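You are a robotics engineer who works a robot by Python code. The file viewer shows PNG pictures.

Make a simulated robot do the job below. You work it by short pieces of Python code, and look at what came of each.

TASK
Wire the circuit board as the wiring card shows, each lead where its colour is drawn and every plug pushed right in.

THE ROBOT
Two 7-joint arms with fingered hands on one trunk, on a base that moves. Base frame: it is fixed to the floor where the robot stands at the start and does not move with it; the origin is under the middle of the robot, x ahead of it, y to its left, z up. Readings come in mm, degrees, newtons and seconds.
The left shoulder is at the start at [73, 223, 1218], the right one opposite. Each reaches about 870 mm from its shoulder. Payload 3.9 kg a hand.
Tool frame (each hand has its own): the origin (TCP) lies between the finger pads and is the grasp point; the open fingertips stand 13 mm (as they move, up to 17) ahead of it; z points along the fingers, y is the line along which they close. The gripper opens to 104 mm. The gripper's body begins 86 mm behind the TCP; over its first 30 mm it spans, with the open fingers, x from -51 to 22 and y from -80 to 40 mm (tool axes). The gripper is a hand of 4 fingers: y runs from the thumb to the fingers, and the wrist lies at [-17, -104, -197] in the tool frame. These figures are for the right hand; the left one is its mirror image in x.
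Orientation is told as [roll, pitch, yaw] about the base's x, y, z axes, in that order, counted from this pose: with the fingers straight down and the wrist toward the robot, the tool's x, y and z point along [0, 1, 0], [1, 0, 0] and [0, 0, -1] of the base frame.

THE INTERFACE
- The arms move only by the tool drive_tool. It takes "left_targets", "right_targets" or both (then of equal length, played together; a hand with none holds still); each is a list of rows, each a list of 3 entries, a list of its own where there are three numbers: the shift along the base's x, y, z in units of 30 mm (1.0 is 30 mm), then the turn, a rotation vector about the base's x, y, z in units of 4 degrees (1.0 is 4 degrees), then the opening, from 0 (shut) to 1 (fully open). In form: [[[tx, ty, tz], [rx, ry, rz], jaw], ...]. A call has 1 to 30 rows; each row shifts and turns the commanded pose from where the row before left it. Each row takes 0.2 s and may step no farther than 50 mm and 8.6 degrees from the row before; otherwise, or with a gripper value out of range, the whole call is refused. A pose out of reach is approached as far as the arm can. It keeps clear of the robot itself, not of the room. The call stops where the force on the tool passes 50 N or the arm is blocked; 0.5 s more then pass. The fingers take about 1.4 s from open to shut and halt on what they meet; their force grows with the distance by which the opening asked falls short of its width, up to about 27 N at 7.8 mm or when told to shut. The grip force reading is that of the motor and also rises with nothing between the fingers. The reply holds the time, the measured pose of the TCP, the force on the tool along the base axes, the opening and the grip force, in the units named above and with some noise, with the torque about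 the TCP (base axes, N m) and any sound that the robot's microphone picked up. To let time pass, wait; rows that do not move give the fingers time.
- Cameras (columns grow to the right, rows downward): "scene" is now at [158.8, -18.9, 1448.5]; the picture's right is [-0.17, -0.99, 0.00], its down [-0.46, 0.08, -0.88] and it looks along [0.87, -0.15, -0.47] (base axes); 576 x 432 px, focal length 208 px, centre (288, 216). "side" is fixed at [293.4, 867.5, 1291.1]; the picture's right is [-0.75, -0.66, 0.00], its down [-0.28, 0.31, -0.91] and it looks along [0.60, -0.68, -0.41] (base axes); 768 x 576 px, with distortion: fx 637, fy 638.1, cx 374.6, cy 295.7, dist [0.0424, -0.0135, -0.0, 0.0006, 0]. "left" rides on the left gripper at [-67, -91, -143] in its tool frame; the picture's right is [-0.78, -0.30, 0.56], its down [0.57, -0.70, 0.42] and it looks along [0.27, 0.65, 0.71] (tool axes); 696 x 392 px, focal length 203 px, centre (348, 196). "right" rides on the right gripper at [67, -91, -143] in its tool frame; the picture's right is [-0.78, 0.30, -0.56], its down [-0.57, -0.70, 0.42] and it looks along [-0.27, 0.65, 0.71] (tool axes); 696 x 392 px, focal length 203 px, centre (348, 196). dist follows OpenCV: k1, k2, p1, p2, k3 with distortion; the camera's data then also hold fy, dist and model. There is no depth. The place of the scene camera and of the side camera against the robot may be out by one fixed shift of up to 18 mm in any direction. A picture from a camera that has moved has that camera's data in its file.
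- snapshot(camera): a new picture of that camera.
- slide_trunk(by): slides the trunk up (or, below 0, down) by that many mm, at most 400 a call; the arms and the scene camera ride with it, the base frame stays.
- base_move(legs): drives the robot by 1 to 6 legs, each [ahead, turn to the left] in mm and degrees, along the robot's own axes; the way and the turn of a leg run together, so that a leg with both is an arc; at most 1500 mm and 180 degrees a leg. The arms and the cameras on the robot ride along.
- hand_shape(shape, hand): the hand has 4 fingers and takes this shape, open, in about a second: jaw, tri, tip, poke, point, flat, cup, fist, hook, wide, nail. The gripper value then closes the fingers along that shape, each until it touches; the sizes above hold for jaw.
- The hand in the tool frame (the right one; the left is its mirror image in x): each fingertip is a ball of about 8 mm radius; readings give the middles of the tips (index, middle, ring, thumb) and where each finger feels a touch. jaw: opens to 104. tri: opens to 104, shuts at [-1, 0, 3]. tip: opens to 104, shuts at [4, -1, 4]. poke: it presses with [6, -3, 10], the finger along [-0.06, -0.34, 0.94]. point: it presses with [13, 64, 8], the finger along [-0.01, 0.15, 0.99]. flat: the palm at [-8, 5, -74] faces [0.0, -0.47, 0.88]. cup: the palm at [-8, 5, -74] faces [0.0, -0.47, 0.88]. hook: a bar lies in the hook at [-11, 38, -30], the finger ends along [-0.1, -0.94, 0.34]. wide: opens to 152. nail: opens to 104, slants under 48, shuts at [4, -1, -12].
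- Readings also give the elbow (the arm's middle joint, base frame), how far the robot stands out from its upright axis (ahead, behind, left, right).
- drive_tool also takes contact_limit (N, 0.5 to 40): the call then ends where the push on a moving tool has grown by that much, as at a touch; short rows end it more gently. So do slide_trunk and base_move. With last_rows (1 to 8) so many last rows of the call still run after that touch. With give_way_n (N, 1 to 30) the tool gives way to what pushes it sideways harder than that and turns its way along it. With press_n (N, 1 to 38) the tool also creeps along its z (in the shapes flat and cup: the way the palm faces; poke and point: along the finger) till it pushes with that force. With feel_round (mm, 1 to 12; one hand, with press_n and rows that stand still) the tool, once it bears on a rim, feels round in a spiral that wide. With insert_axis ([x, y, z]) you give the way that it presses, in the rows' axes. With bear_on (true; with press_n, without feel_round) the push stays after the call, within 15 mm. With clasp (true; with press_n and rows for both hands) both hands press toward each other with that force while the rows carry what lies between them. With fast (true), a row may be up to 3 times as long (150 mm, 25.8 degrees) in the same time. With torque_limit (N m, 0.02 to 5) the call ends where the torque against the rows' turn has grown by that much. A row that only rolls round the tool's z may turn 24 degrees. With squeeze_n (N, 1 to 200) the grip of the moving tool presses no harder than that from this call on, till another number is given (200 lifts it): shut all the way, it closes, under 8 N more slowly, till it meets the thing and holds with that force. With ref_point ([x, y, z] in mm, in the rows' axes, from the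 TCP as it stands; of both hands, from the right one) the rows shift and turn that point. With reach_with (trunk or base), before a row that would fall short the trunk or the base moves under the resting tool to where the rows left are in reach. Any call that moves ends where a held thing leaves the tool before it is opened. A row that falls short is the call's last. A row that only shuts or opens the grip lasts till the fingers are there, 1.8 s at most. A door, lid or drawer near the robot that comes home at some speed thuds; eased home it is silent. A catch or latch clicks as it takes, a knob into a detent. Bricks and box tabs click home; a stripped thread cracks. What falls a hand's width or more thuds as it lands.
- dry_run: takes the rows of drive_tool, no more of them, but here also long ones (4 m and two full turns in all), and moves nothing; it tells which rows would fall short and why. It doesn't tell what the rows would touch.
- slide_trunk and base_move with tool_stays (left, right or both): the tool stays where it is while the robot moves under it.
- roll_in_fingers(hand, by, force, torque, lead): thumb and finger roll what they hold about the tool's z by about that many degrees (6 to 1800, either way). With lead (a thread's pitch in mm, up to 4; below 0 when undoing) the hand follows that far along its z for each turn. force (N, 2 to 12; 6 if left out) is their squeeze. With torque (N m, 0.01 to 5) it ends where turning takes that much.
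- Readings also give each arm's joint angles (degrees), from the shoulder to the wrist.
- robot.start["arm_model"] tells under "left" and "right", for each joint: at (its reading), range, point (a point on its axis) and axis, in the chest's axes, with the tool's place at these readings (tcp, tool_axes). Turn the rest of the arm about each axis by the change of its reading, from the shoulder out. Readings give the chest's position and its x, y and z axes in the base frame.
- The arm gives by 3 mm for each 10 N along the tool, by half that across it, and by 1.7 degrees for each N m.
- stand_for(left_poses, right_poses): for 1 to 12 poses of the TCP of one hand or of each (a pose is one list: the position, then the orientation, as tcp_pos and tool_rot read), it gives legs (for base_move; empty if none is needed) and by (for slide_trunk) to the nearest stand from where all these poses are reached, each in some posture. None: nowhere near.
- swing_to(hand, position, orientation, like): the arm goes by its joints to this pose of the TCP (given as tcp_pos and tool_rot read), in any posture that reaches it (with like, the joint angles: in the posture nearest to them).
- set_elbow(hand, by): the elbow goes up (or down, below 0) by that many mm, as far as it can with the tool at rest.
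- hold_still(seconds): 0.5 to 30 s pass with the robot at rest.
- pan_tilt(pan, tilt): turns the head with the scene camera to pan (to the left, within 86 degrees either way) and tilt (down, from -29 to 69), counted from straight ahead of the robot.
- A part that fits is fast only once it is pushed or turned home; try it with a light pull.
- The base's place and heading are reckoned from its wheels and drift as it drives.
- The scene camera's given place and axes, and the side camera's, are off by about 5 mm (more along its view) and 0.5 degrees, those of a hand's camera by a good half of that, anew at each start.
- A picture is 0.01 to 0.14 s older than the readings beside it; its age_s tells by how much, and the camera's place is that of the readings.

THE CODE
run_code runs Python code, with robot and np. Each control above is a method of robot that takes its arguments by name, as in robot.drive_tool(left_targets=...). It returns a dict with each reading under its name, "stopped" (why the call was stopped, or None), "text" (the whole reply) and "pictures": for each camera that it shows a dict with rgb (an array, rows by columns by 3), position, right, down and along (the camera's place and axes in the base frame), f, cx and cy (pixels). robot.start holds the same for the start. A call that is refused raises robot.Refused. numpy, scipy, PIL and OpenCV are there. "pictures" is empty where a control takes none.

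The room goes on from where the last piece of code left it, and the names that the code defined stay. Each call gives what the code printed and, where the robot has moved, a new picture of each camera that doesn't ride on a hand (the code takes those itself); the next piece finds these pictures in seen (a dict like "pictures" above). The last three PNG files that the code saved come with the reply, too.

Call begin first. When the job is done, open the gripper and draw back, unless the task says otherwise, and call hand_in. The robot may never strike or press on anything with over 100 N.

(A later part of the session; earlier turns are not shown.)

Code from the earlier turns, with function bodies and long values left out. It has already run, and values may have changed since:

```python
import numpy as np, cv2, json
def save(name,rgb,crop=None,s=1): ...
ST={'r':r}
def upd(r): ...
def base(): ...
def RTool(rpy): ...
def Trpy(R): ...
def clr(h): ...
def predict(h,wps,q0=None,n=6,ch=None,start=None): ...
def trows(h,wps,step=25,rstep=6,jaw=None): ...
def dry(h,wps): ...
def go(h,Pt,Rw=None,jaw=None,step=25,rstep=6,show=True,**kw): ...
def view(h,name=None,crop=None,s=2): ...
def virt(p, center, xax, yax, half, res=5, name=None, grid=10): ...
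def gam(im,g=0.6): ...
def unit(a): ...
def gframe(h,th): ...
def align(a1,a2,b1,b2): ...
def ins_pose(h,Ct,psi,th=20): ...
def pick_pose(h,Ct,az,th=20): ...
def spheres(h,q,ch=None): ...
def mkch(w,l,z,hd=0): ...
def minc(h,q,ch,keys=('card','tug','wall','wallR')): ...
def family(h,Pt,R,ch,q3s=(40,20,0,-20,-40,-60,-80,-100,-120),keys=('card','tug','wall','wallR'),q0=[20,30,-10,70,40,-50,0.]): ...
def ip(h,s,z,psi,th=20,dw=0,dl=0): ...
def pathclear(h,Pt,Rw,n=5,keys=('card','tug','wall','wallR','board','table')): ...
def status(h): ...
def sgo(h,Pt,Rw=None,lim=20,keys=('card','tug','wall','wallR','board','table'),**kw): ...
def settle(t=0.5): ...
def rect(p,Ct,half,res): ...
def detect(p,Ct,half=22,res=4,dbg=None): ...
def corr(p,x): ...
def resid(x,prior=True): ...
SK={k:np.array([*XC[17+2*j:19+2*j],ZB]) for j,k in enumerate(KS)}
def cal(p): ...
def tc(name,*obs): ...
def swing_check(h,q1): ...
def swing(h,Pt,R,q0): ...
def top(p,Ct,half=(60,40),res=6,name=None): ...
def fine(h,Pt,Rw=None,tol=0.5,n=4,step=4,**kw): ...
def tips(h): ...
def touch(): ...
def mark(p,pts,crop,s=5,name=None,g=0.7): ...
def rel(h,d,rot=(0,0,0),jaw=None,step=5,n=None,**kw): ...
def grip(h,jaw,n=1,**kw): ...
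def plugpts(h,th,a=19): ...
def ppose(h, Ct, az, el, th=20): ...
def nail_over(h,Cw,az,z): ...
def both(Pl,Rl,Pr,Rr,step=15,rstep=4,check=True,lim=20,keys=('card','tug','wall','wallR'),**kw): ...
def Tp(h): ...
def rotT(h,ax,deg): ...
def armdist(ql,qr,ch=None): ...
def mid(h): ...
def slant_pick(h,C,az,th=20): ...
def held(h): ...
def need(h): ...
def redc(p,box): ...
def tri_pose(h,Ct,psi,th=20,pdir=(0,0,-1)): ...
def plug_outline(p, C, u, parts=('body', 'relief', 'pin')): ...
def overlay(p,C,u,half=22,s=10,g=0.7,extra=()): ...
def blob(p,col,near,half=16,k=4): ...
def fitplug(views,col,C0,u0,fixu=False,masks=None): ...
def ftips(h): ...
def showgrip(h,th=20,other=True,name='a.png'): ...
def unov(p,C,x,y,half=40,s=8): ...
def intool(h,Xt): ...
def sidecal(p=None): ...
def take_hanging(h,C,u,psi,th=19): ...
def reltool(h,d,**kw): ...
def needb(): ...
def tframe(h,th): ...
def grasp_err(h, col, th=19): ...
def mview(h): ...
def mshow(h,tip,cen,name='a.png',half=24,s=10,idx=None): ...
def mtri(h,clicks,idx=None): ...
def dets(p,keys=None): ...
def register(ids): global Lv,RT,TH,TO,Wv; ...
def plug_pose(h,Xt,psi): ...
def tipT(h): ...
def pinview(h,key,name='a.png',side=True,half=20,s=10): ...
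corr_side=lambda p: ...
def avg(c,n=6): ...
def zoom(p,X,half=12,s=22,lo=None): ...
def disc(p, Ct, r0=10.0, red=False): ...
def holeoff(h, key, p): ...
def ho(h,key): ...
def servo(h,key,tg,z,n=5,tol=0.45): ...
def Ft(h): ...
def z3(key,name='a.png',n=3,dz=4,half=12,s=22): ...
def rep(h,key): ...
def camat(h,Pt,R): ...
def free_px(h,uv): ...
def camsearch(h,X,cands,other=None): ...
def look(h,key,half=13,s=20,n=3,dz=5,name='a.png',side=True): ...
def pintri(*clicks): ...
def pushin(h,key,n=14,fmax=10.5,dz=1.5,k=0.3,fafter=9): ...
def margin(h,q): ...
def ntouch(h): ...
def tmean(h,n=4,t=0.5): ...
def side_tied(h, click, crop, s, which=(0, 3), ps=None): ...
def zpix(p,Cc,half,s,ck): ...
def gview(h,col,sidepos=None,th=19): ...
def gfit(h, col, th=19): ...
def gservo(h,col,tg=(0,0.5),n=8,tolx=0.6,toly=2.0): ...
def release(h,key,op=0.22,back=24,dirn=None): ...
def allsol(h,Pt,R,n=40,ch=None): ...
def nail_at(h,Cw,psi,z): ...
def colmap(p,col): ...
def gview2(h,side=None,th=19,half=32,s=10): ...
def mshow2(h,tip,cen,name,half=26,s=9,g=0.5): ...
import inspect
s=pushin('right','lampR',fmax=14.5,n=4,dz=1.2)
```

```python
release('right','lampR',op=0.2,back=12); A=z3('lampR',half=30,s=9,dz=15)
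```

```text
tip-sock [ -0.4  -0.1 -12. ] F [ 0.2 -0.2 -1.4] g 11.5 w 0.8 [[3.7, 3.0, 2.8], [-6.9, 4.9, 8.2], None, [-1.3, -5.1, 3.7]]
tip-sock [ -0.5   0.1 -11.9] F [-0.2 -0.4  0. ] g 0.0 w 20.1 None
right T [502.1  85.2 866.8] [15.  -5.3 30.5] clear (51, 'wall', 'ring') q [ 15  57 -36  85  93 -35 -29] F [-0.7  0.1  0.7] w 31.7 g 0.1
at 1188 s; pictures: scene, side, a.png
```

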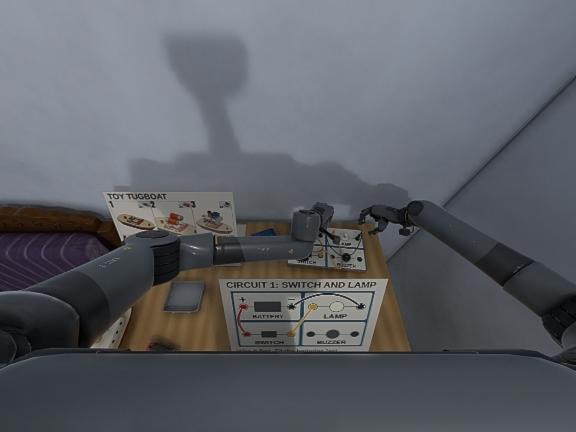

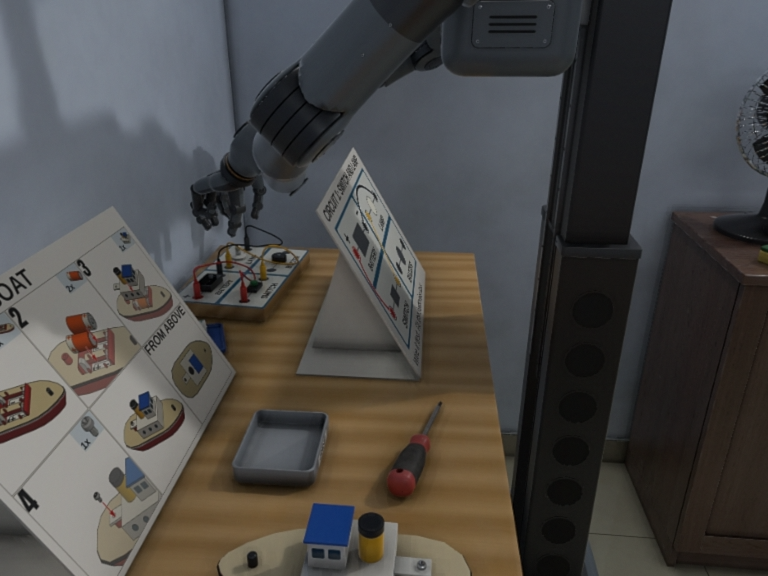

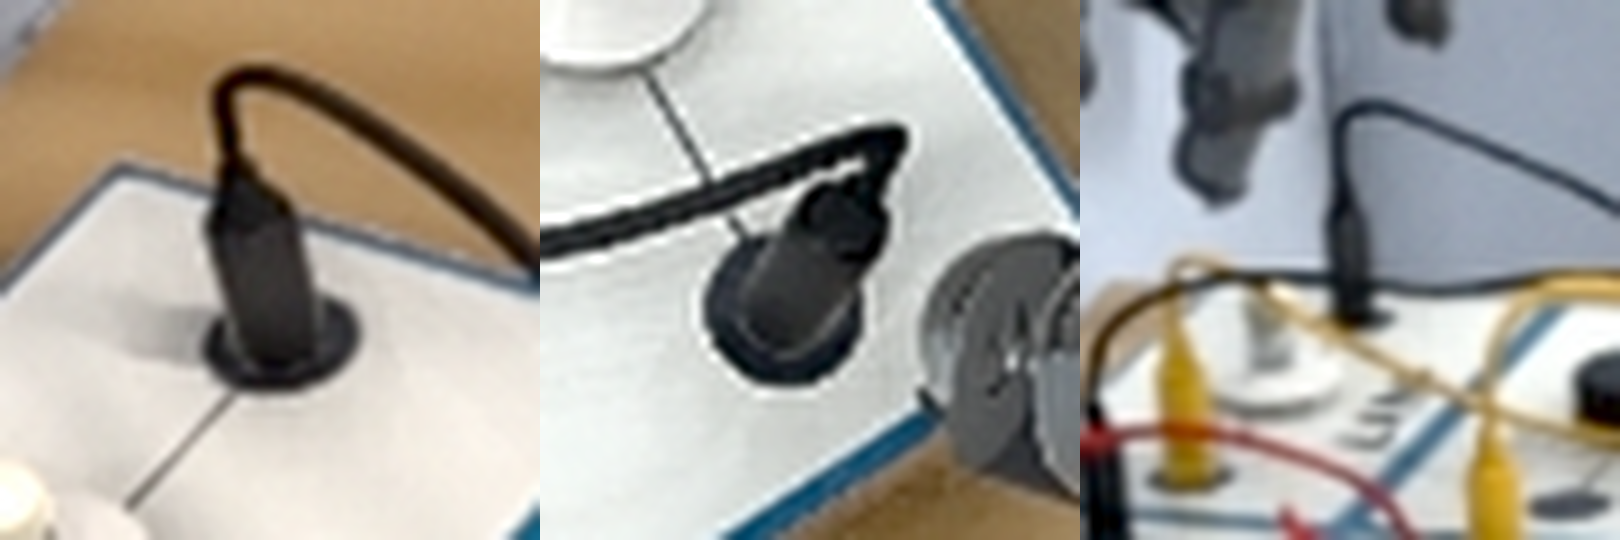

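```python
rel('right',[-10,-20,50],step=8,contact_limit=3); status('right')
settle()
pl=avg('left',3); pr=avg('right',3); ps=avg('side',4)
keys=['batP','swL','swR','lampL','batM','lampR']
rows=[]
for p in (pl,ps):
    r=[]
    for k in keys:
        try:
            im=zoom(p,SK[k]+[0,0,12],20 if p is ps else 26,8)[0]
            im=cv2.resize(im,(280,280))
        except Exception as e:
            im=np.zeros((280,280,3),np.uint8)
        r.append(im)
    rows.append(np.hstack(r))
save('a.png',np.vstack(rows))
save('b.png',np.vstack([cv2.resize(np.asarray(p['rgb']).astype(np.uint8),None,fx=2,fy=2,interpolation=cv2.INTER_CUBIC) for p in (pl,pr)]))
```

```text
right T [492.   65.  914.7] [15.  -5.3 30.5] clear (61, 'wall', 'ring') q [ 12  66 -33  94  97 -36 -26] F [-0.7  0.1  0.9] w 31.7 g 0.1
code104:10: RuntimeWarning: invalid value encountered in divide
  a,b=np.percentile(pad,0.5),np.percentile(pad,99.5); pad=np.clip((pad-a)/(b-a),0,1)**0.75*255
code104:11: RuntimeWarning: invalid value encountered in cast
  im=np.clip(cv2.resize(pad,None,fx=s,fy=s,interpolation=cv2.INTER_LANCZOS4),0,255).astype('u1')
at 1191 s; pictures: scene, side, a.png, b.png
```

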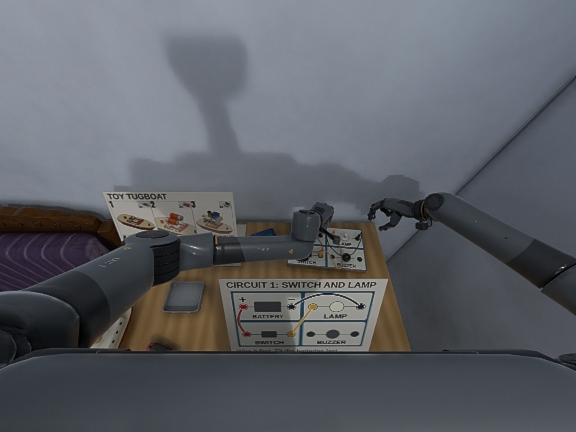

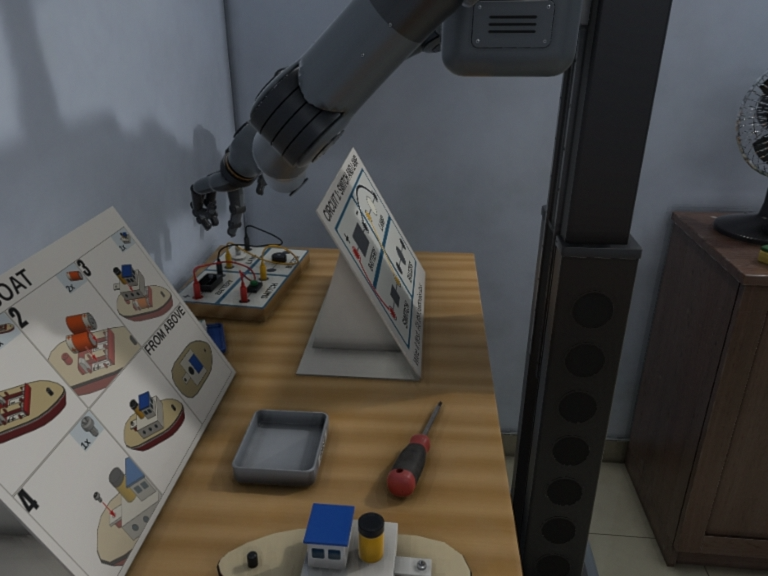

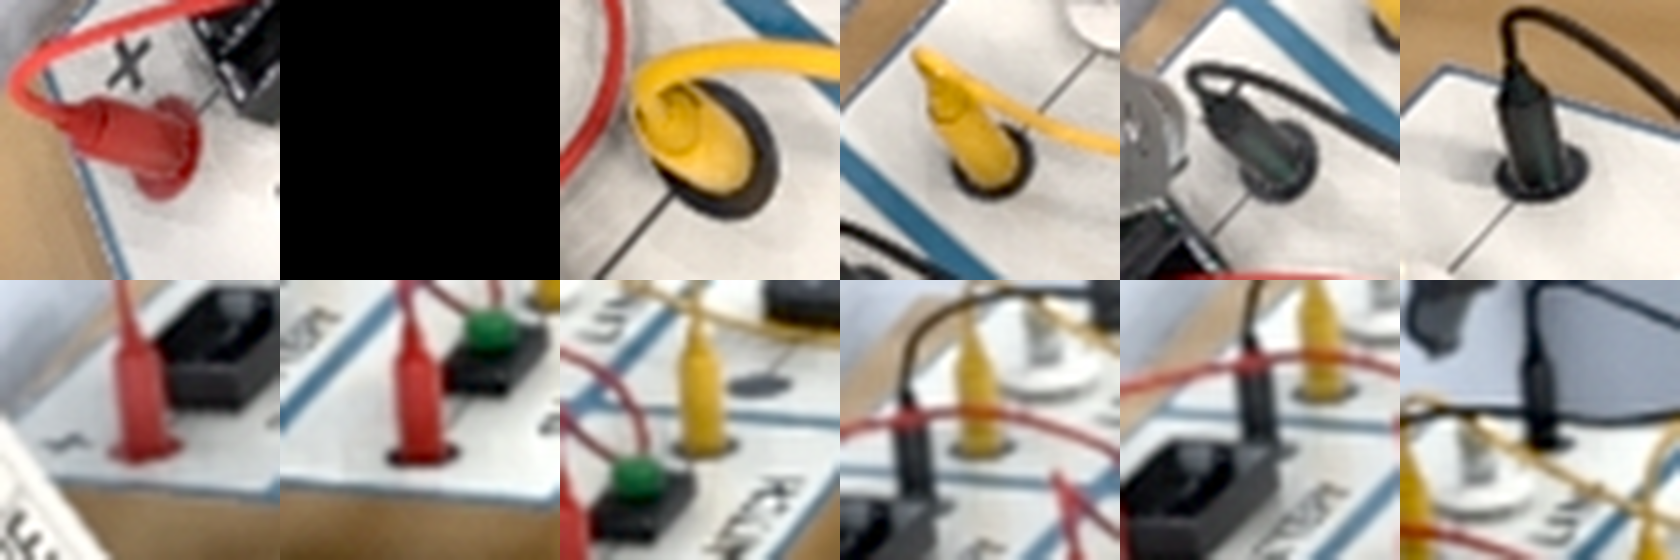

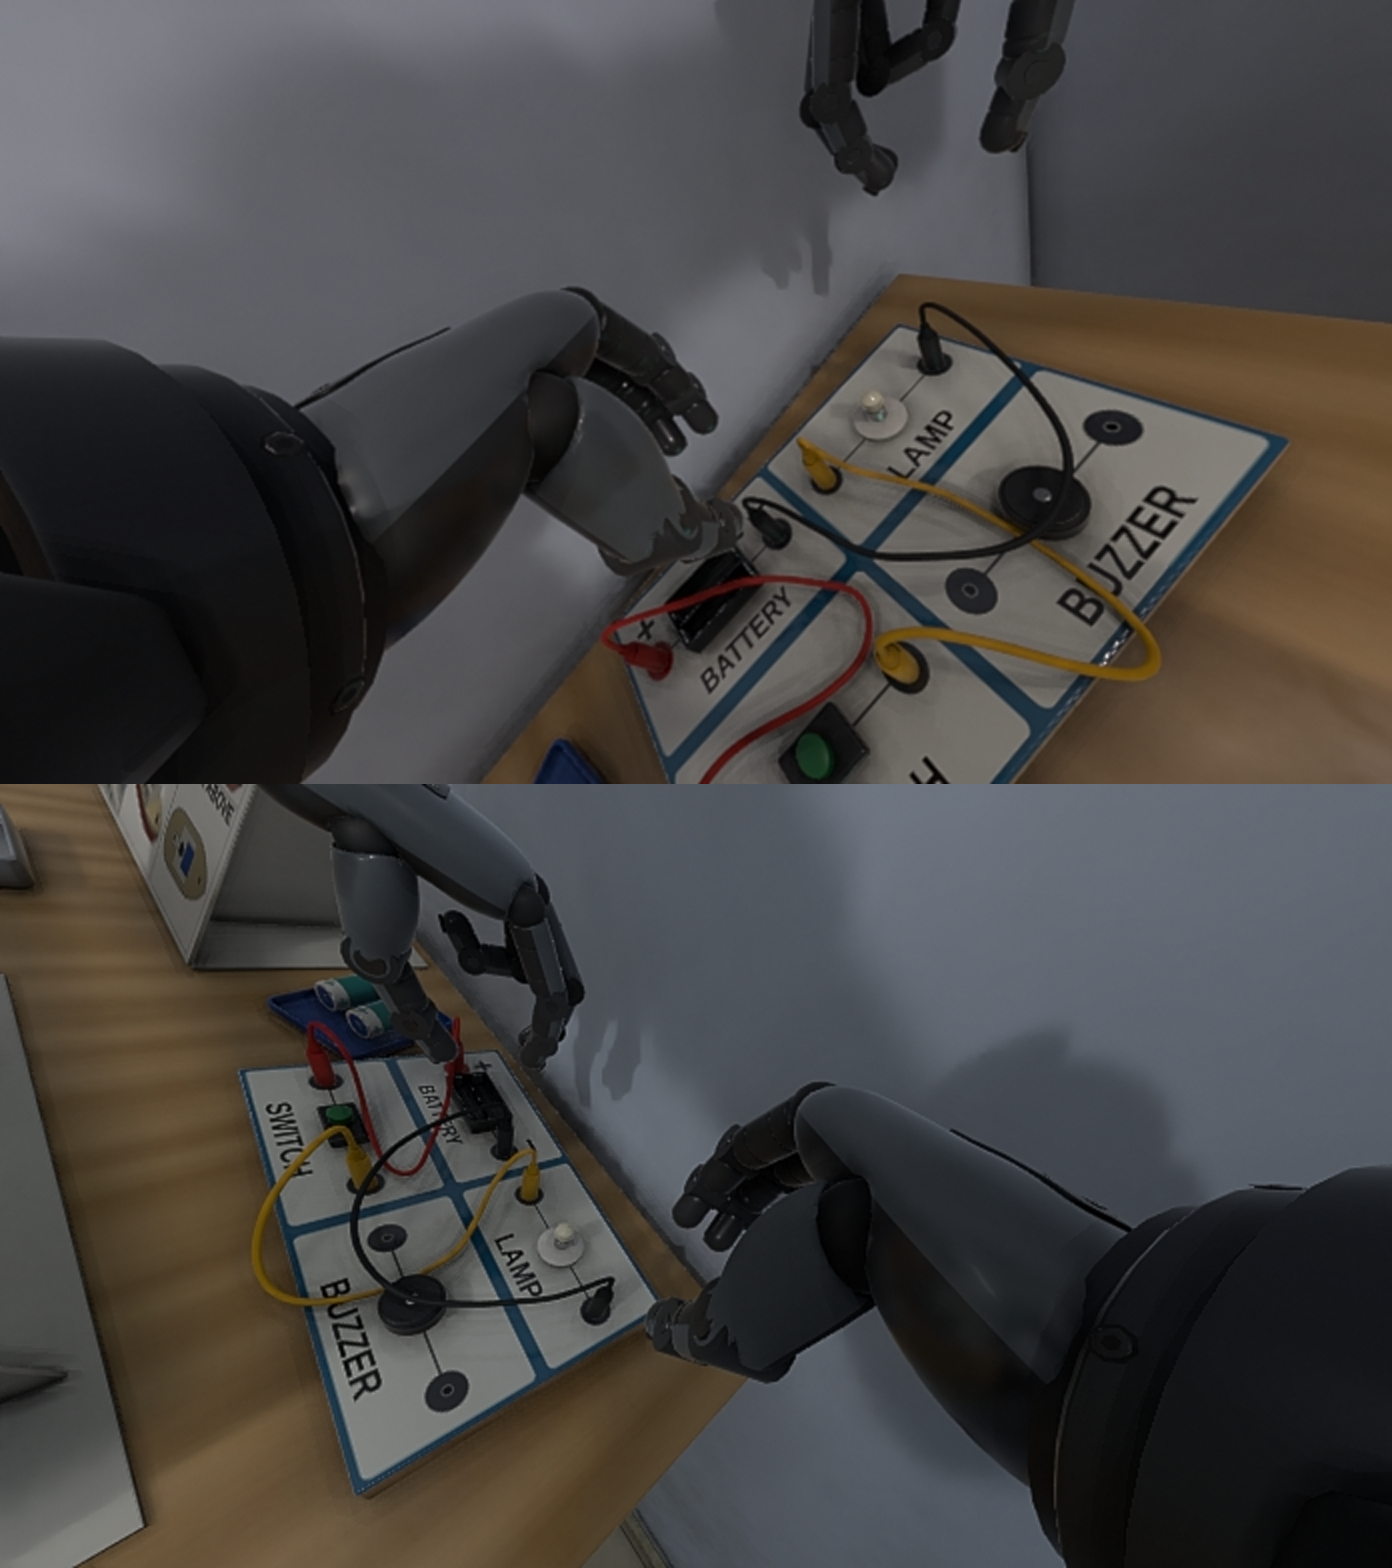

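```python
sgo('left',[485,270,990],contact_limit=6)
sgo('right',[470,80,1000],contact_limit=6)
for h,P,R in (('left',[420,480,1100],RTool([0,-5,-35])),('right',[420,200,1100],RTool([10,-5,45]))):
    print(h,pathclear(h,P,R,keys=('card','tug','wall','wallR','board','table')))
base()
```

```text
left T [484.9 268.5 989. ] [ -5.   -9.8 -25. ] clear (83, 'wall', 'ring') q [ 48  28 -79 100   8 -57  76] F [-0.   0.6 -0.7] w 32.2 g 0.1
right T [ 468.4   82.1 1001.9] [15.  -5.3 30.5] clear (70, 'wallR', 'upper') q [  6  79 -27 112  96 -34 -12] F [ 0.1 -0.5 -0.3] w 31.7 g 0.0
left ((93, 'wall', 'ring'), 0.021587723959217014)
right ((65, 'wallR', 'upper'), 0.01386230098846365)
base w,l,head [-41.5 389.4] 0.1 out [585.0, 241.0, 357.0, 574.0] chest [763.4, -19.6, 1361.9]
at 1199 s; pictures: scene, side
```

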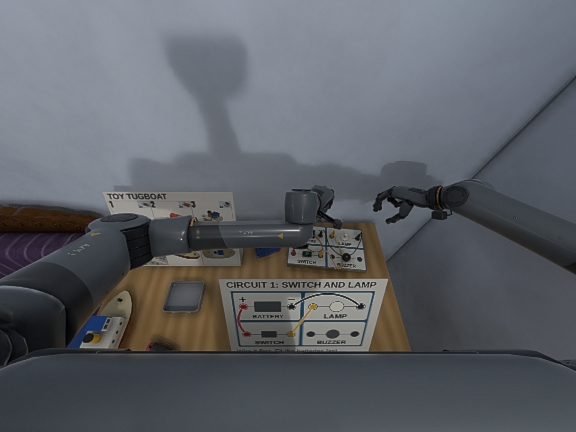

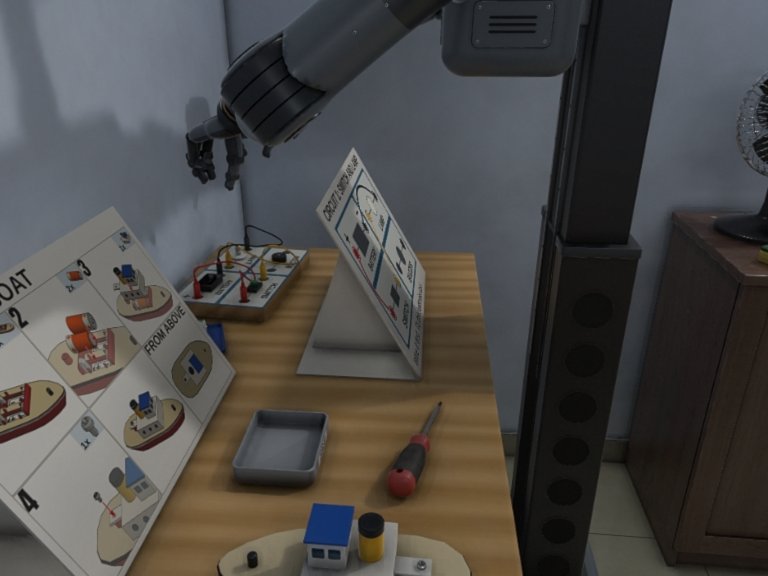

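```python
sgo('left',[420,480,1100],RTool([0,-5,-35]),contact_limit=8)
sgo('right',[420,200,1100],RTool([10,-5,45]),contact_limit=8)
grip('left',1.0); grip('right',1.0); robot_r=upd(robot.hold_still(seconds=2))
status('left'); status('right'); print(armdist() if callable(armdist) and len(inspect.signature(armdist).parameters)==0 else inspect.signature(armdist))
pc=avg('scene',4); ps=avg('side',4); pl=avg('left',3)
def crop(p,x0,y0,x1,y1,s):
    a=np.asarray(p['rgb']).astype(float)[y0:y1,x0:x1]; a=np.clip((a-np.percentile(a,.5))/(np.percentile(a,99.5)-np.percentile(a,.5)),0,1)**0.8*255
    return np.clip(cv2.resize(a,None,fx=s,fy=s,interpolation=cv2.INTER_LANCZOS4),0,255).astype('u1')
save('a.png',crop(pc,205,205,405,360,6))
save('b.png',crop(ps,165,210,325,330,8))
save('c.png',crop(pl,0,0,696,392,2))
```

```text
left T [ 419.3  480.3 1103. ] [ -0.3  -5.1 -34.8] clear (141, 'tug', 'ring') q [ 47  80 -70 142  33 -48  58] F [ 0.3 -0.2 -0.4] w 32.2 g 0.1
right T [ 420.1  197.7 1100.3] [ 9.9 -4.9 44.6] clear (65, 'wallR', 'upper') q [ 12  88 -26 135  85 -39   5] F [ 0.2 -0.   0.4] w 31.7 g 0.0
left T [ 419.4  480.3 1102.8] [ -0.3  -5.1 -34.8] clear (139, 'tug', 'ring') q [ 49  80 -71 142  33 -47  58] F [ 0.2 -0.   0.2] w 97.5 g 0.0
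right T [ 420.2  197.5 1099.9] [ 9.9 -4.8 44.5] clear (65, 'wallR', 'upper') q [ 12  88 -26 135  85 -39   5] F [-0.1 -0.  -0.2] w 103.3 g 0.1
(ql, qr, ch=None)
at 1226 s; pictures: scene, side, a.png, b.png, c.png
```

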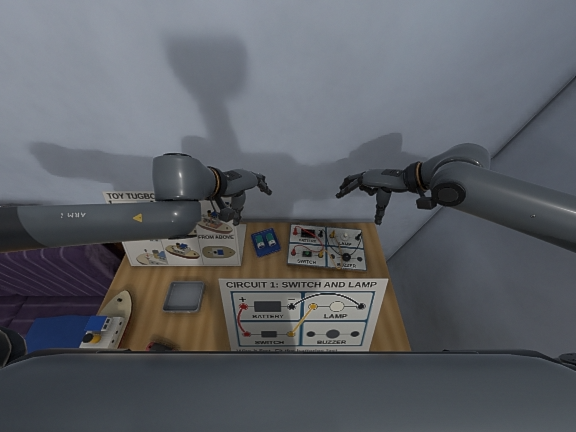

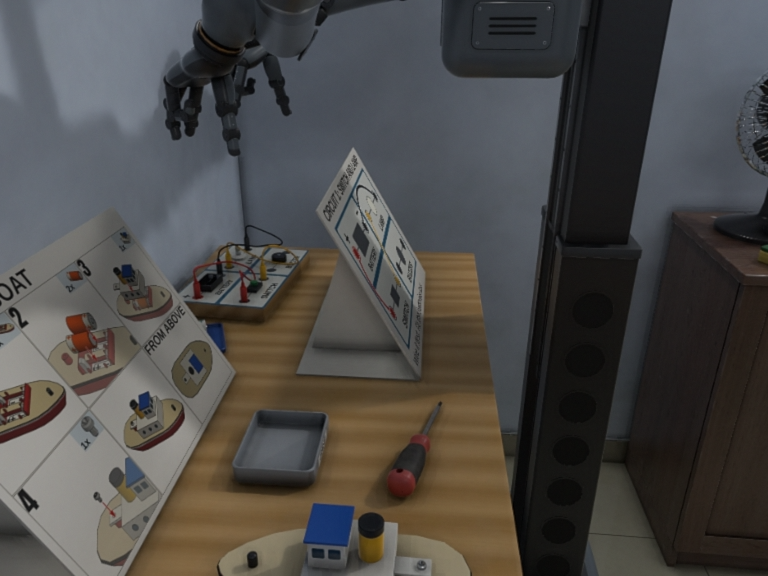

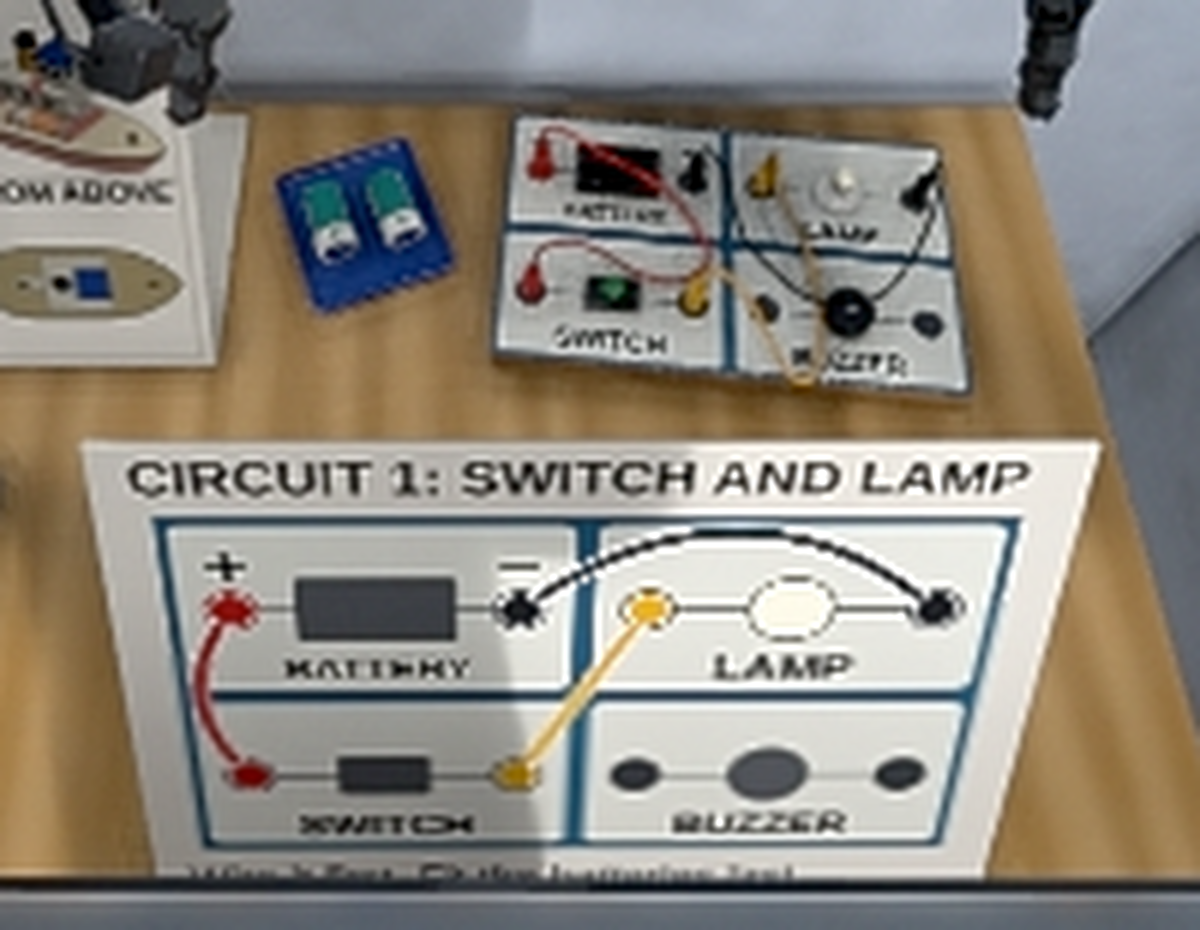

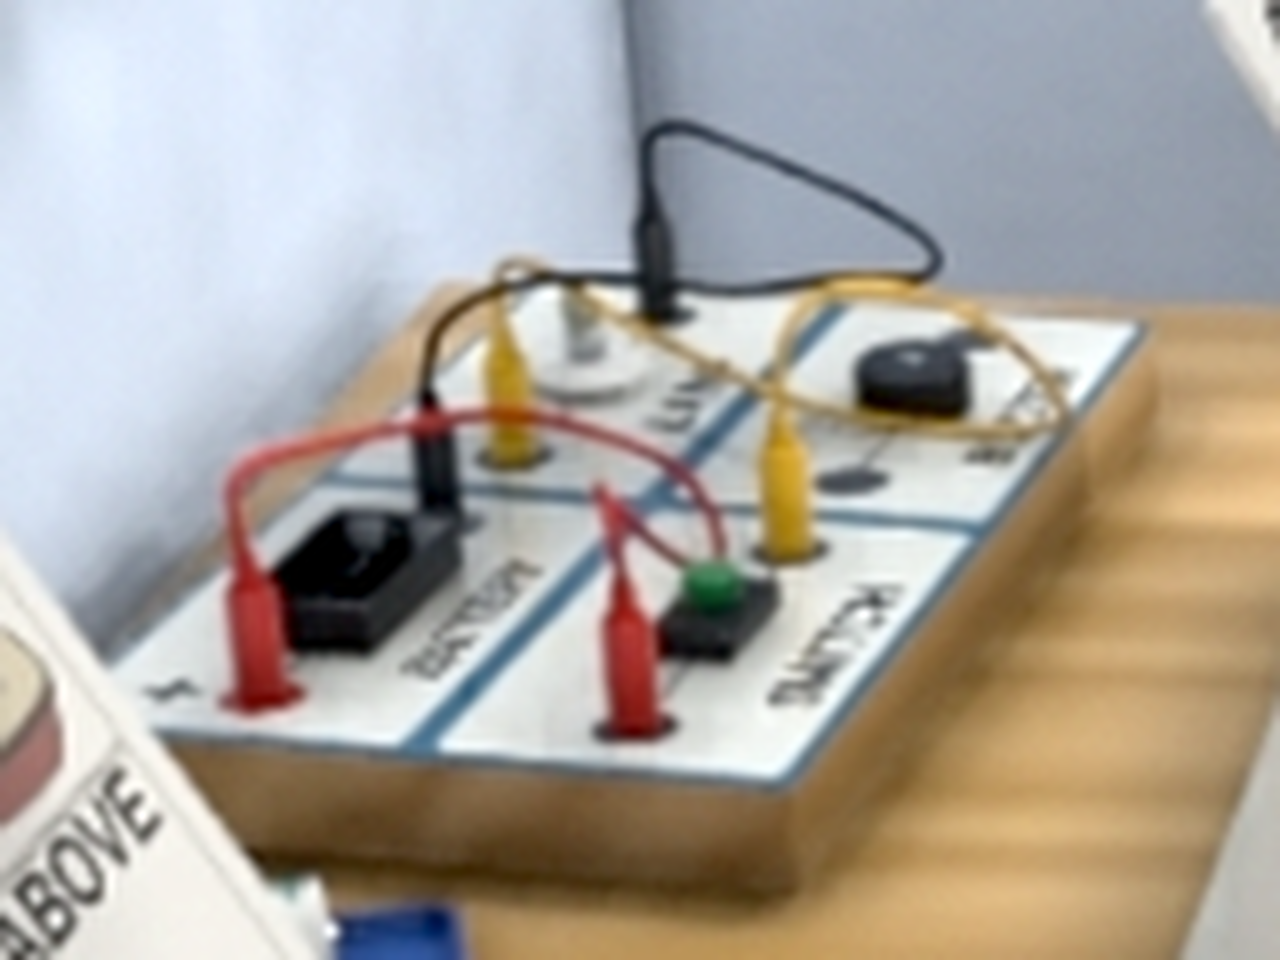

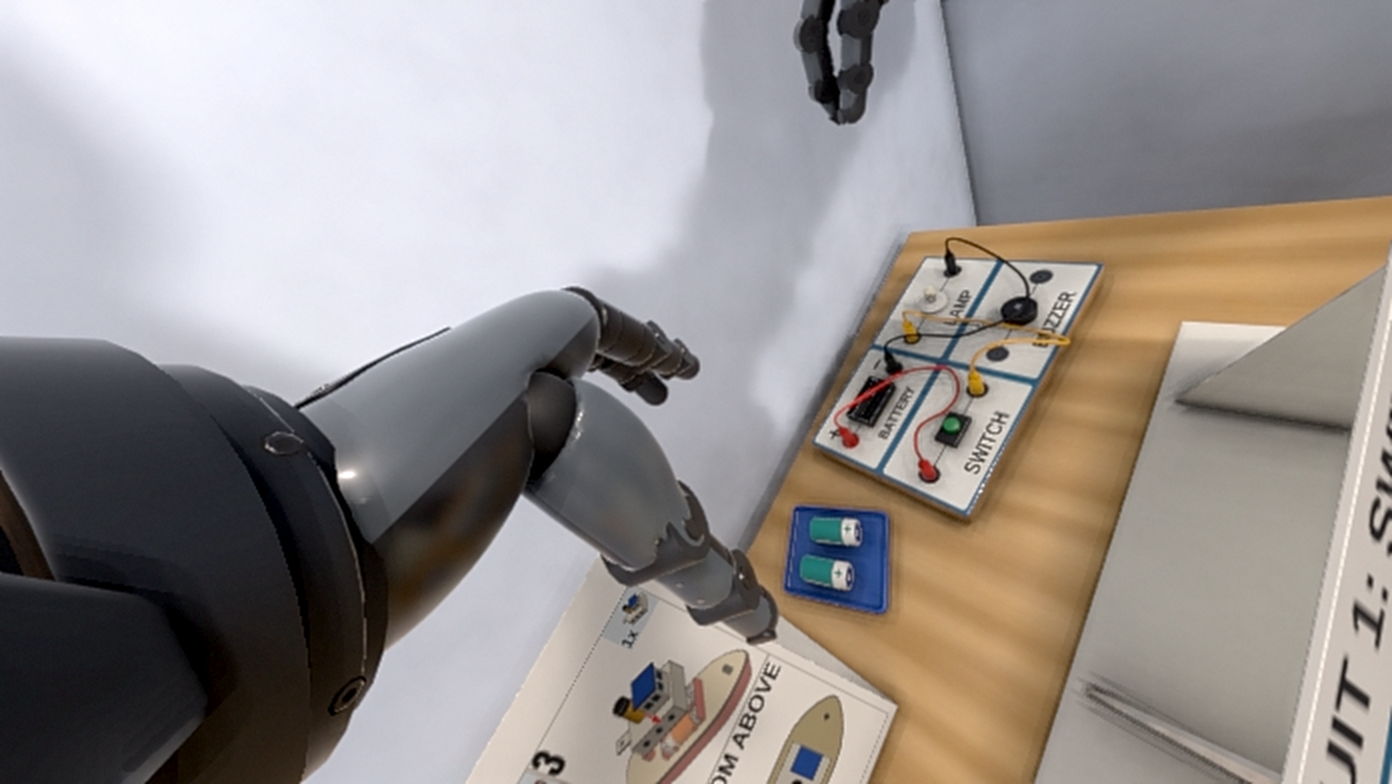

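Request:
hand_in()

```text
Handed in.
```

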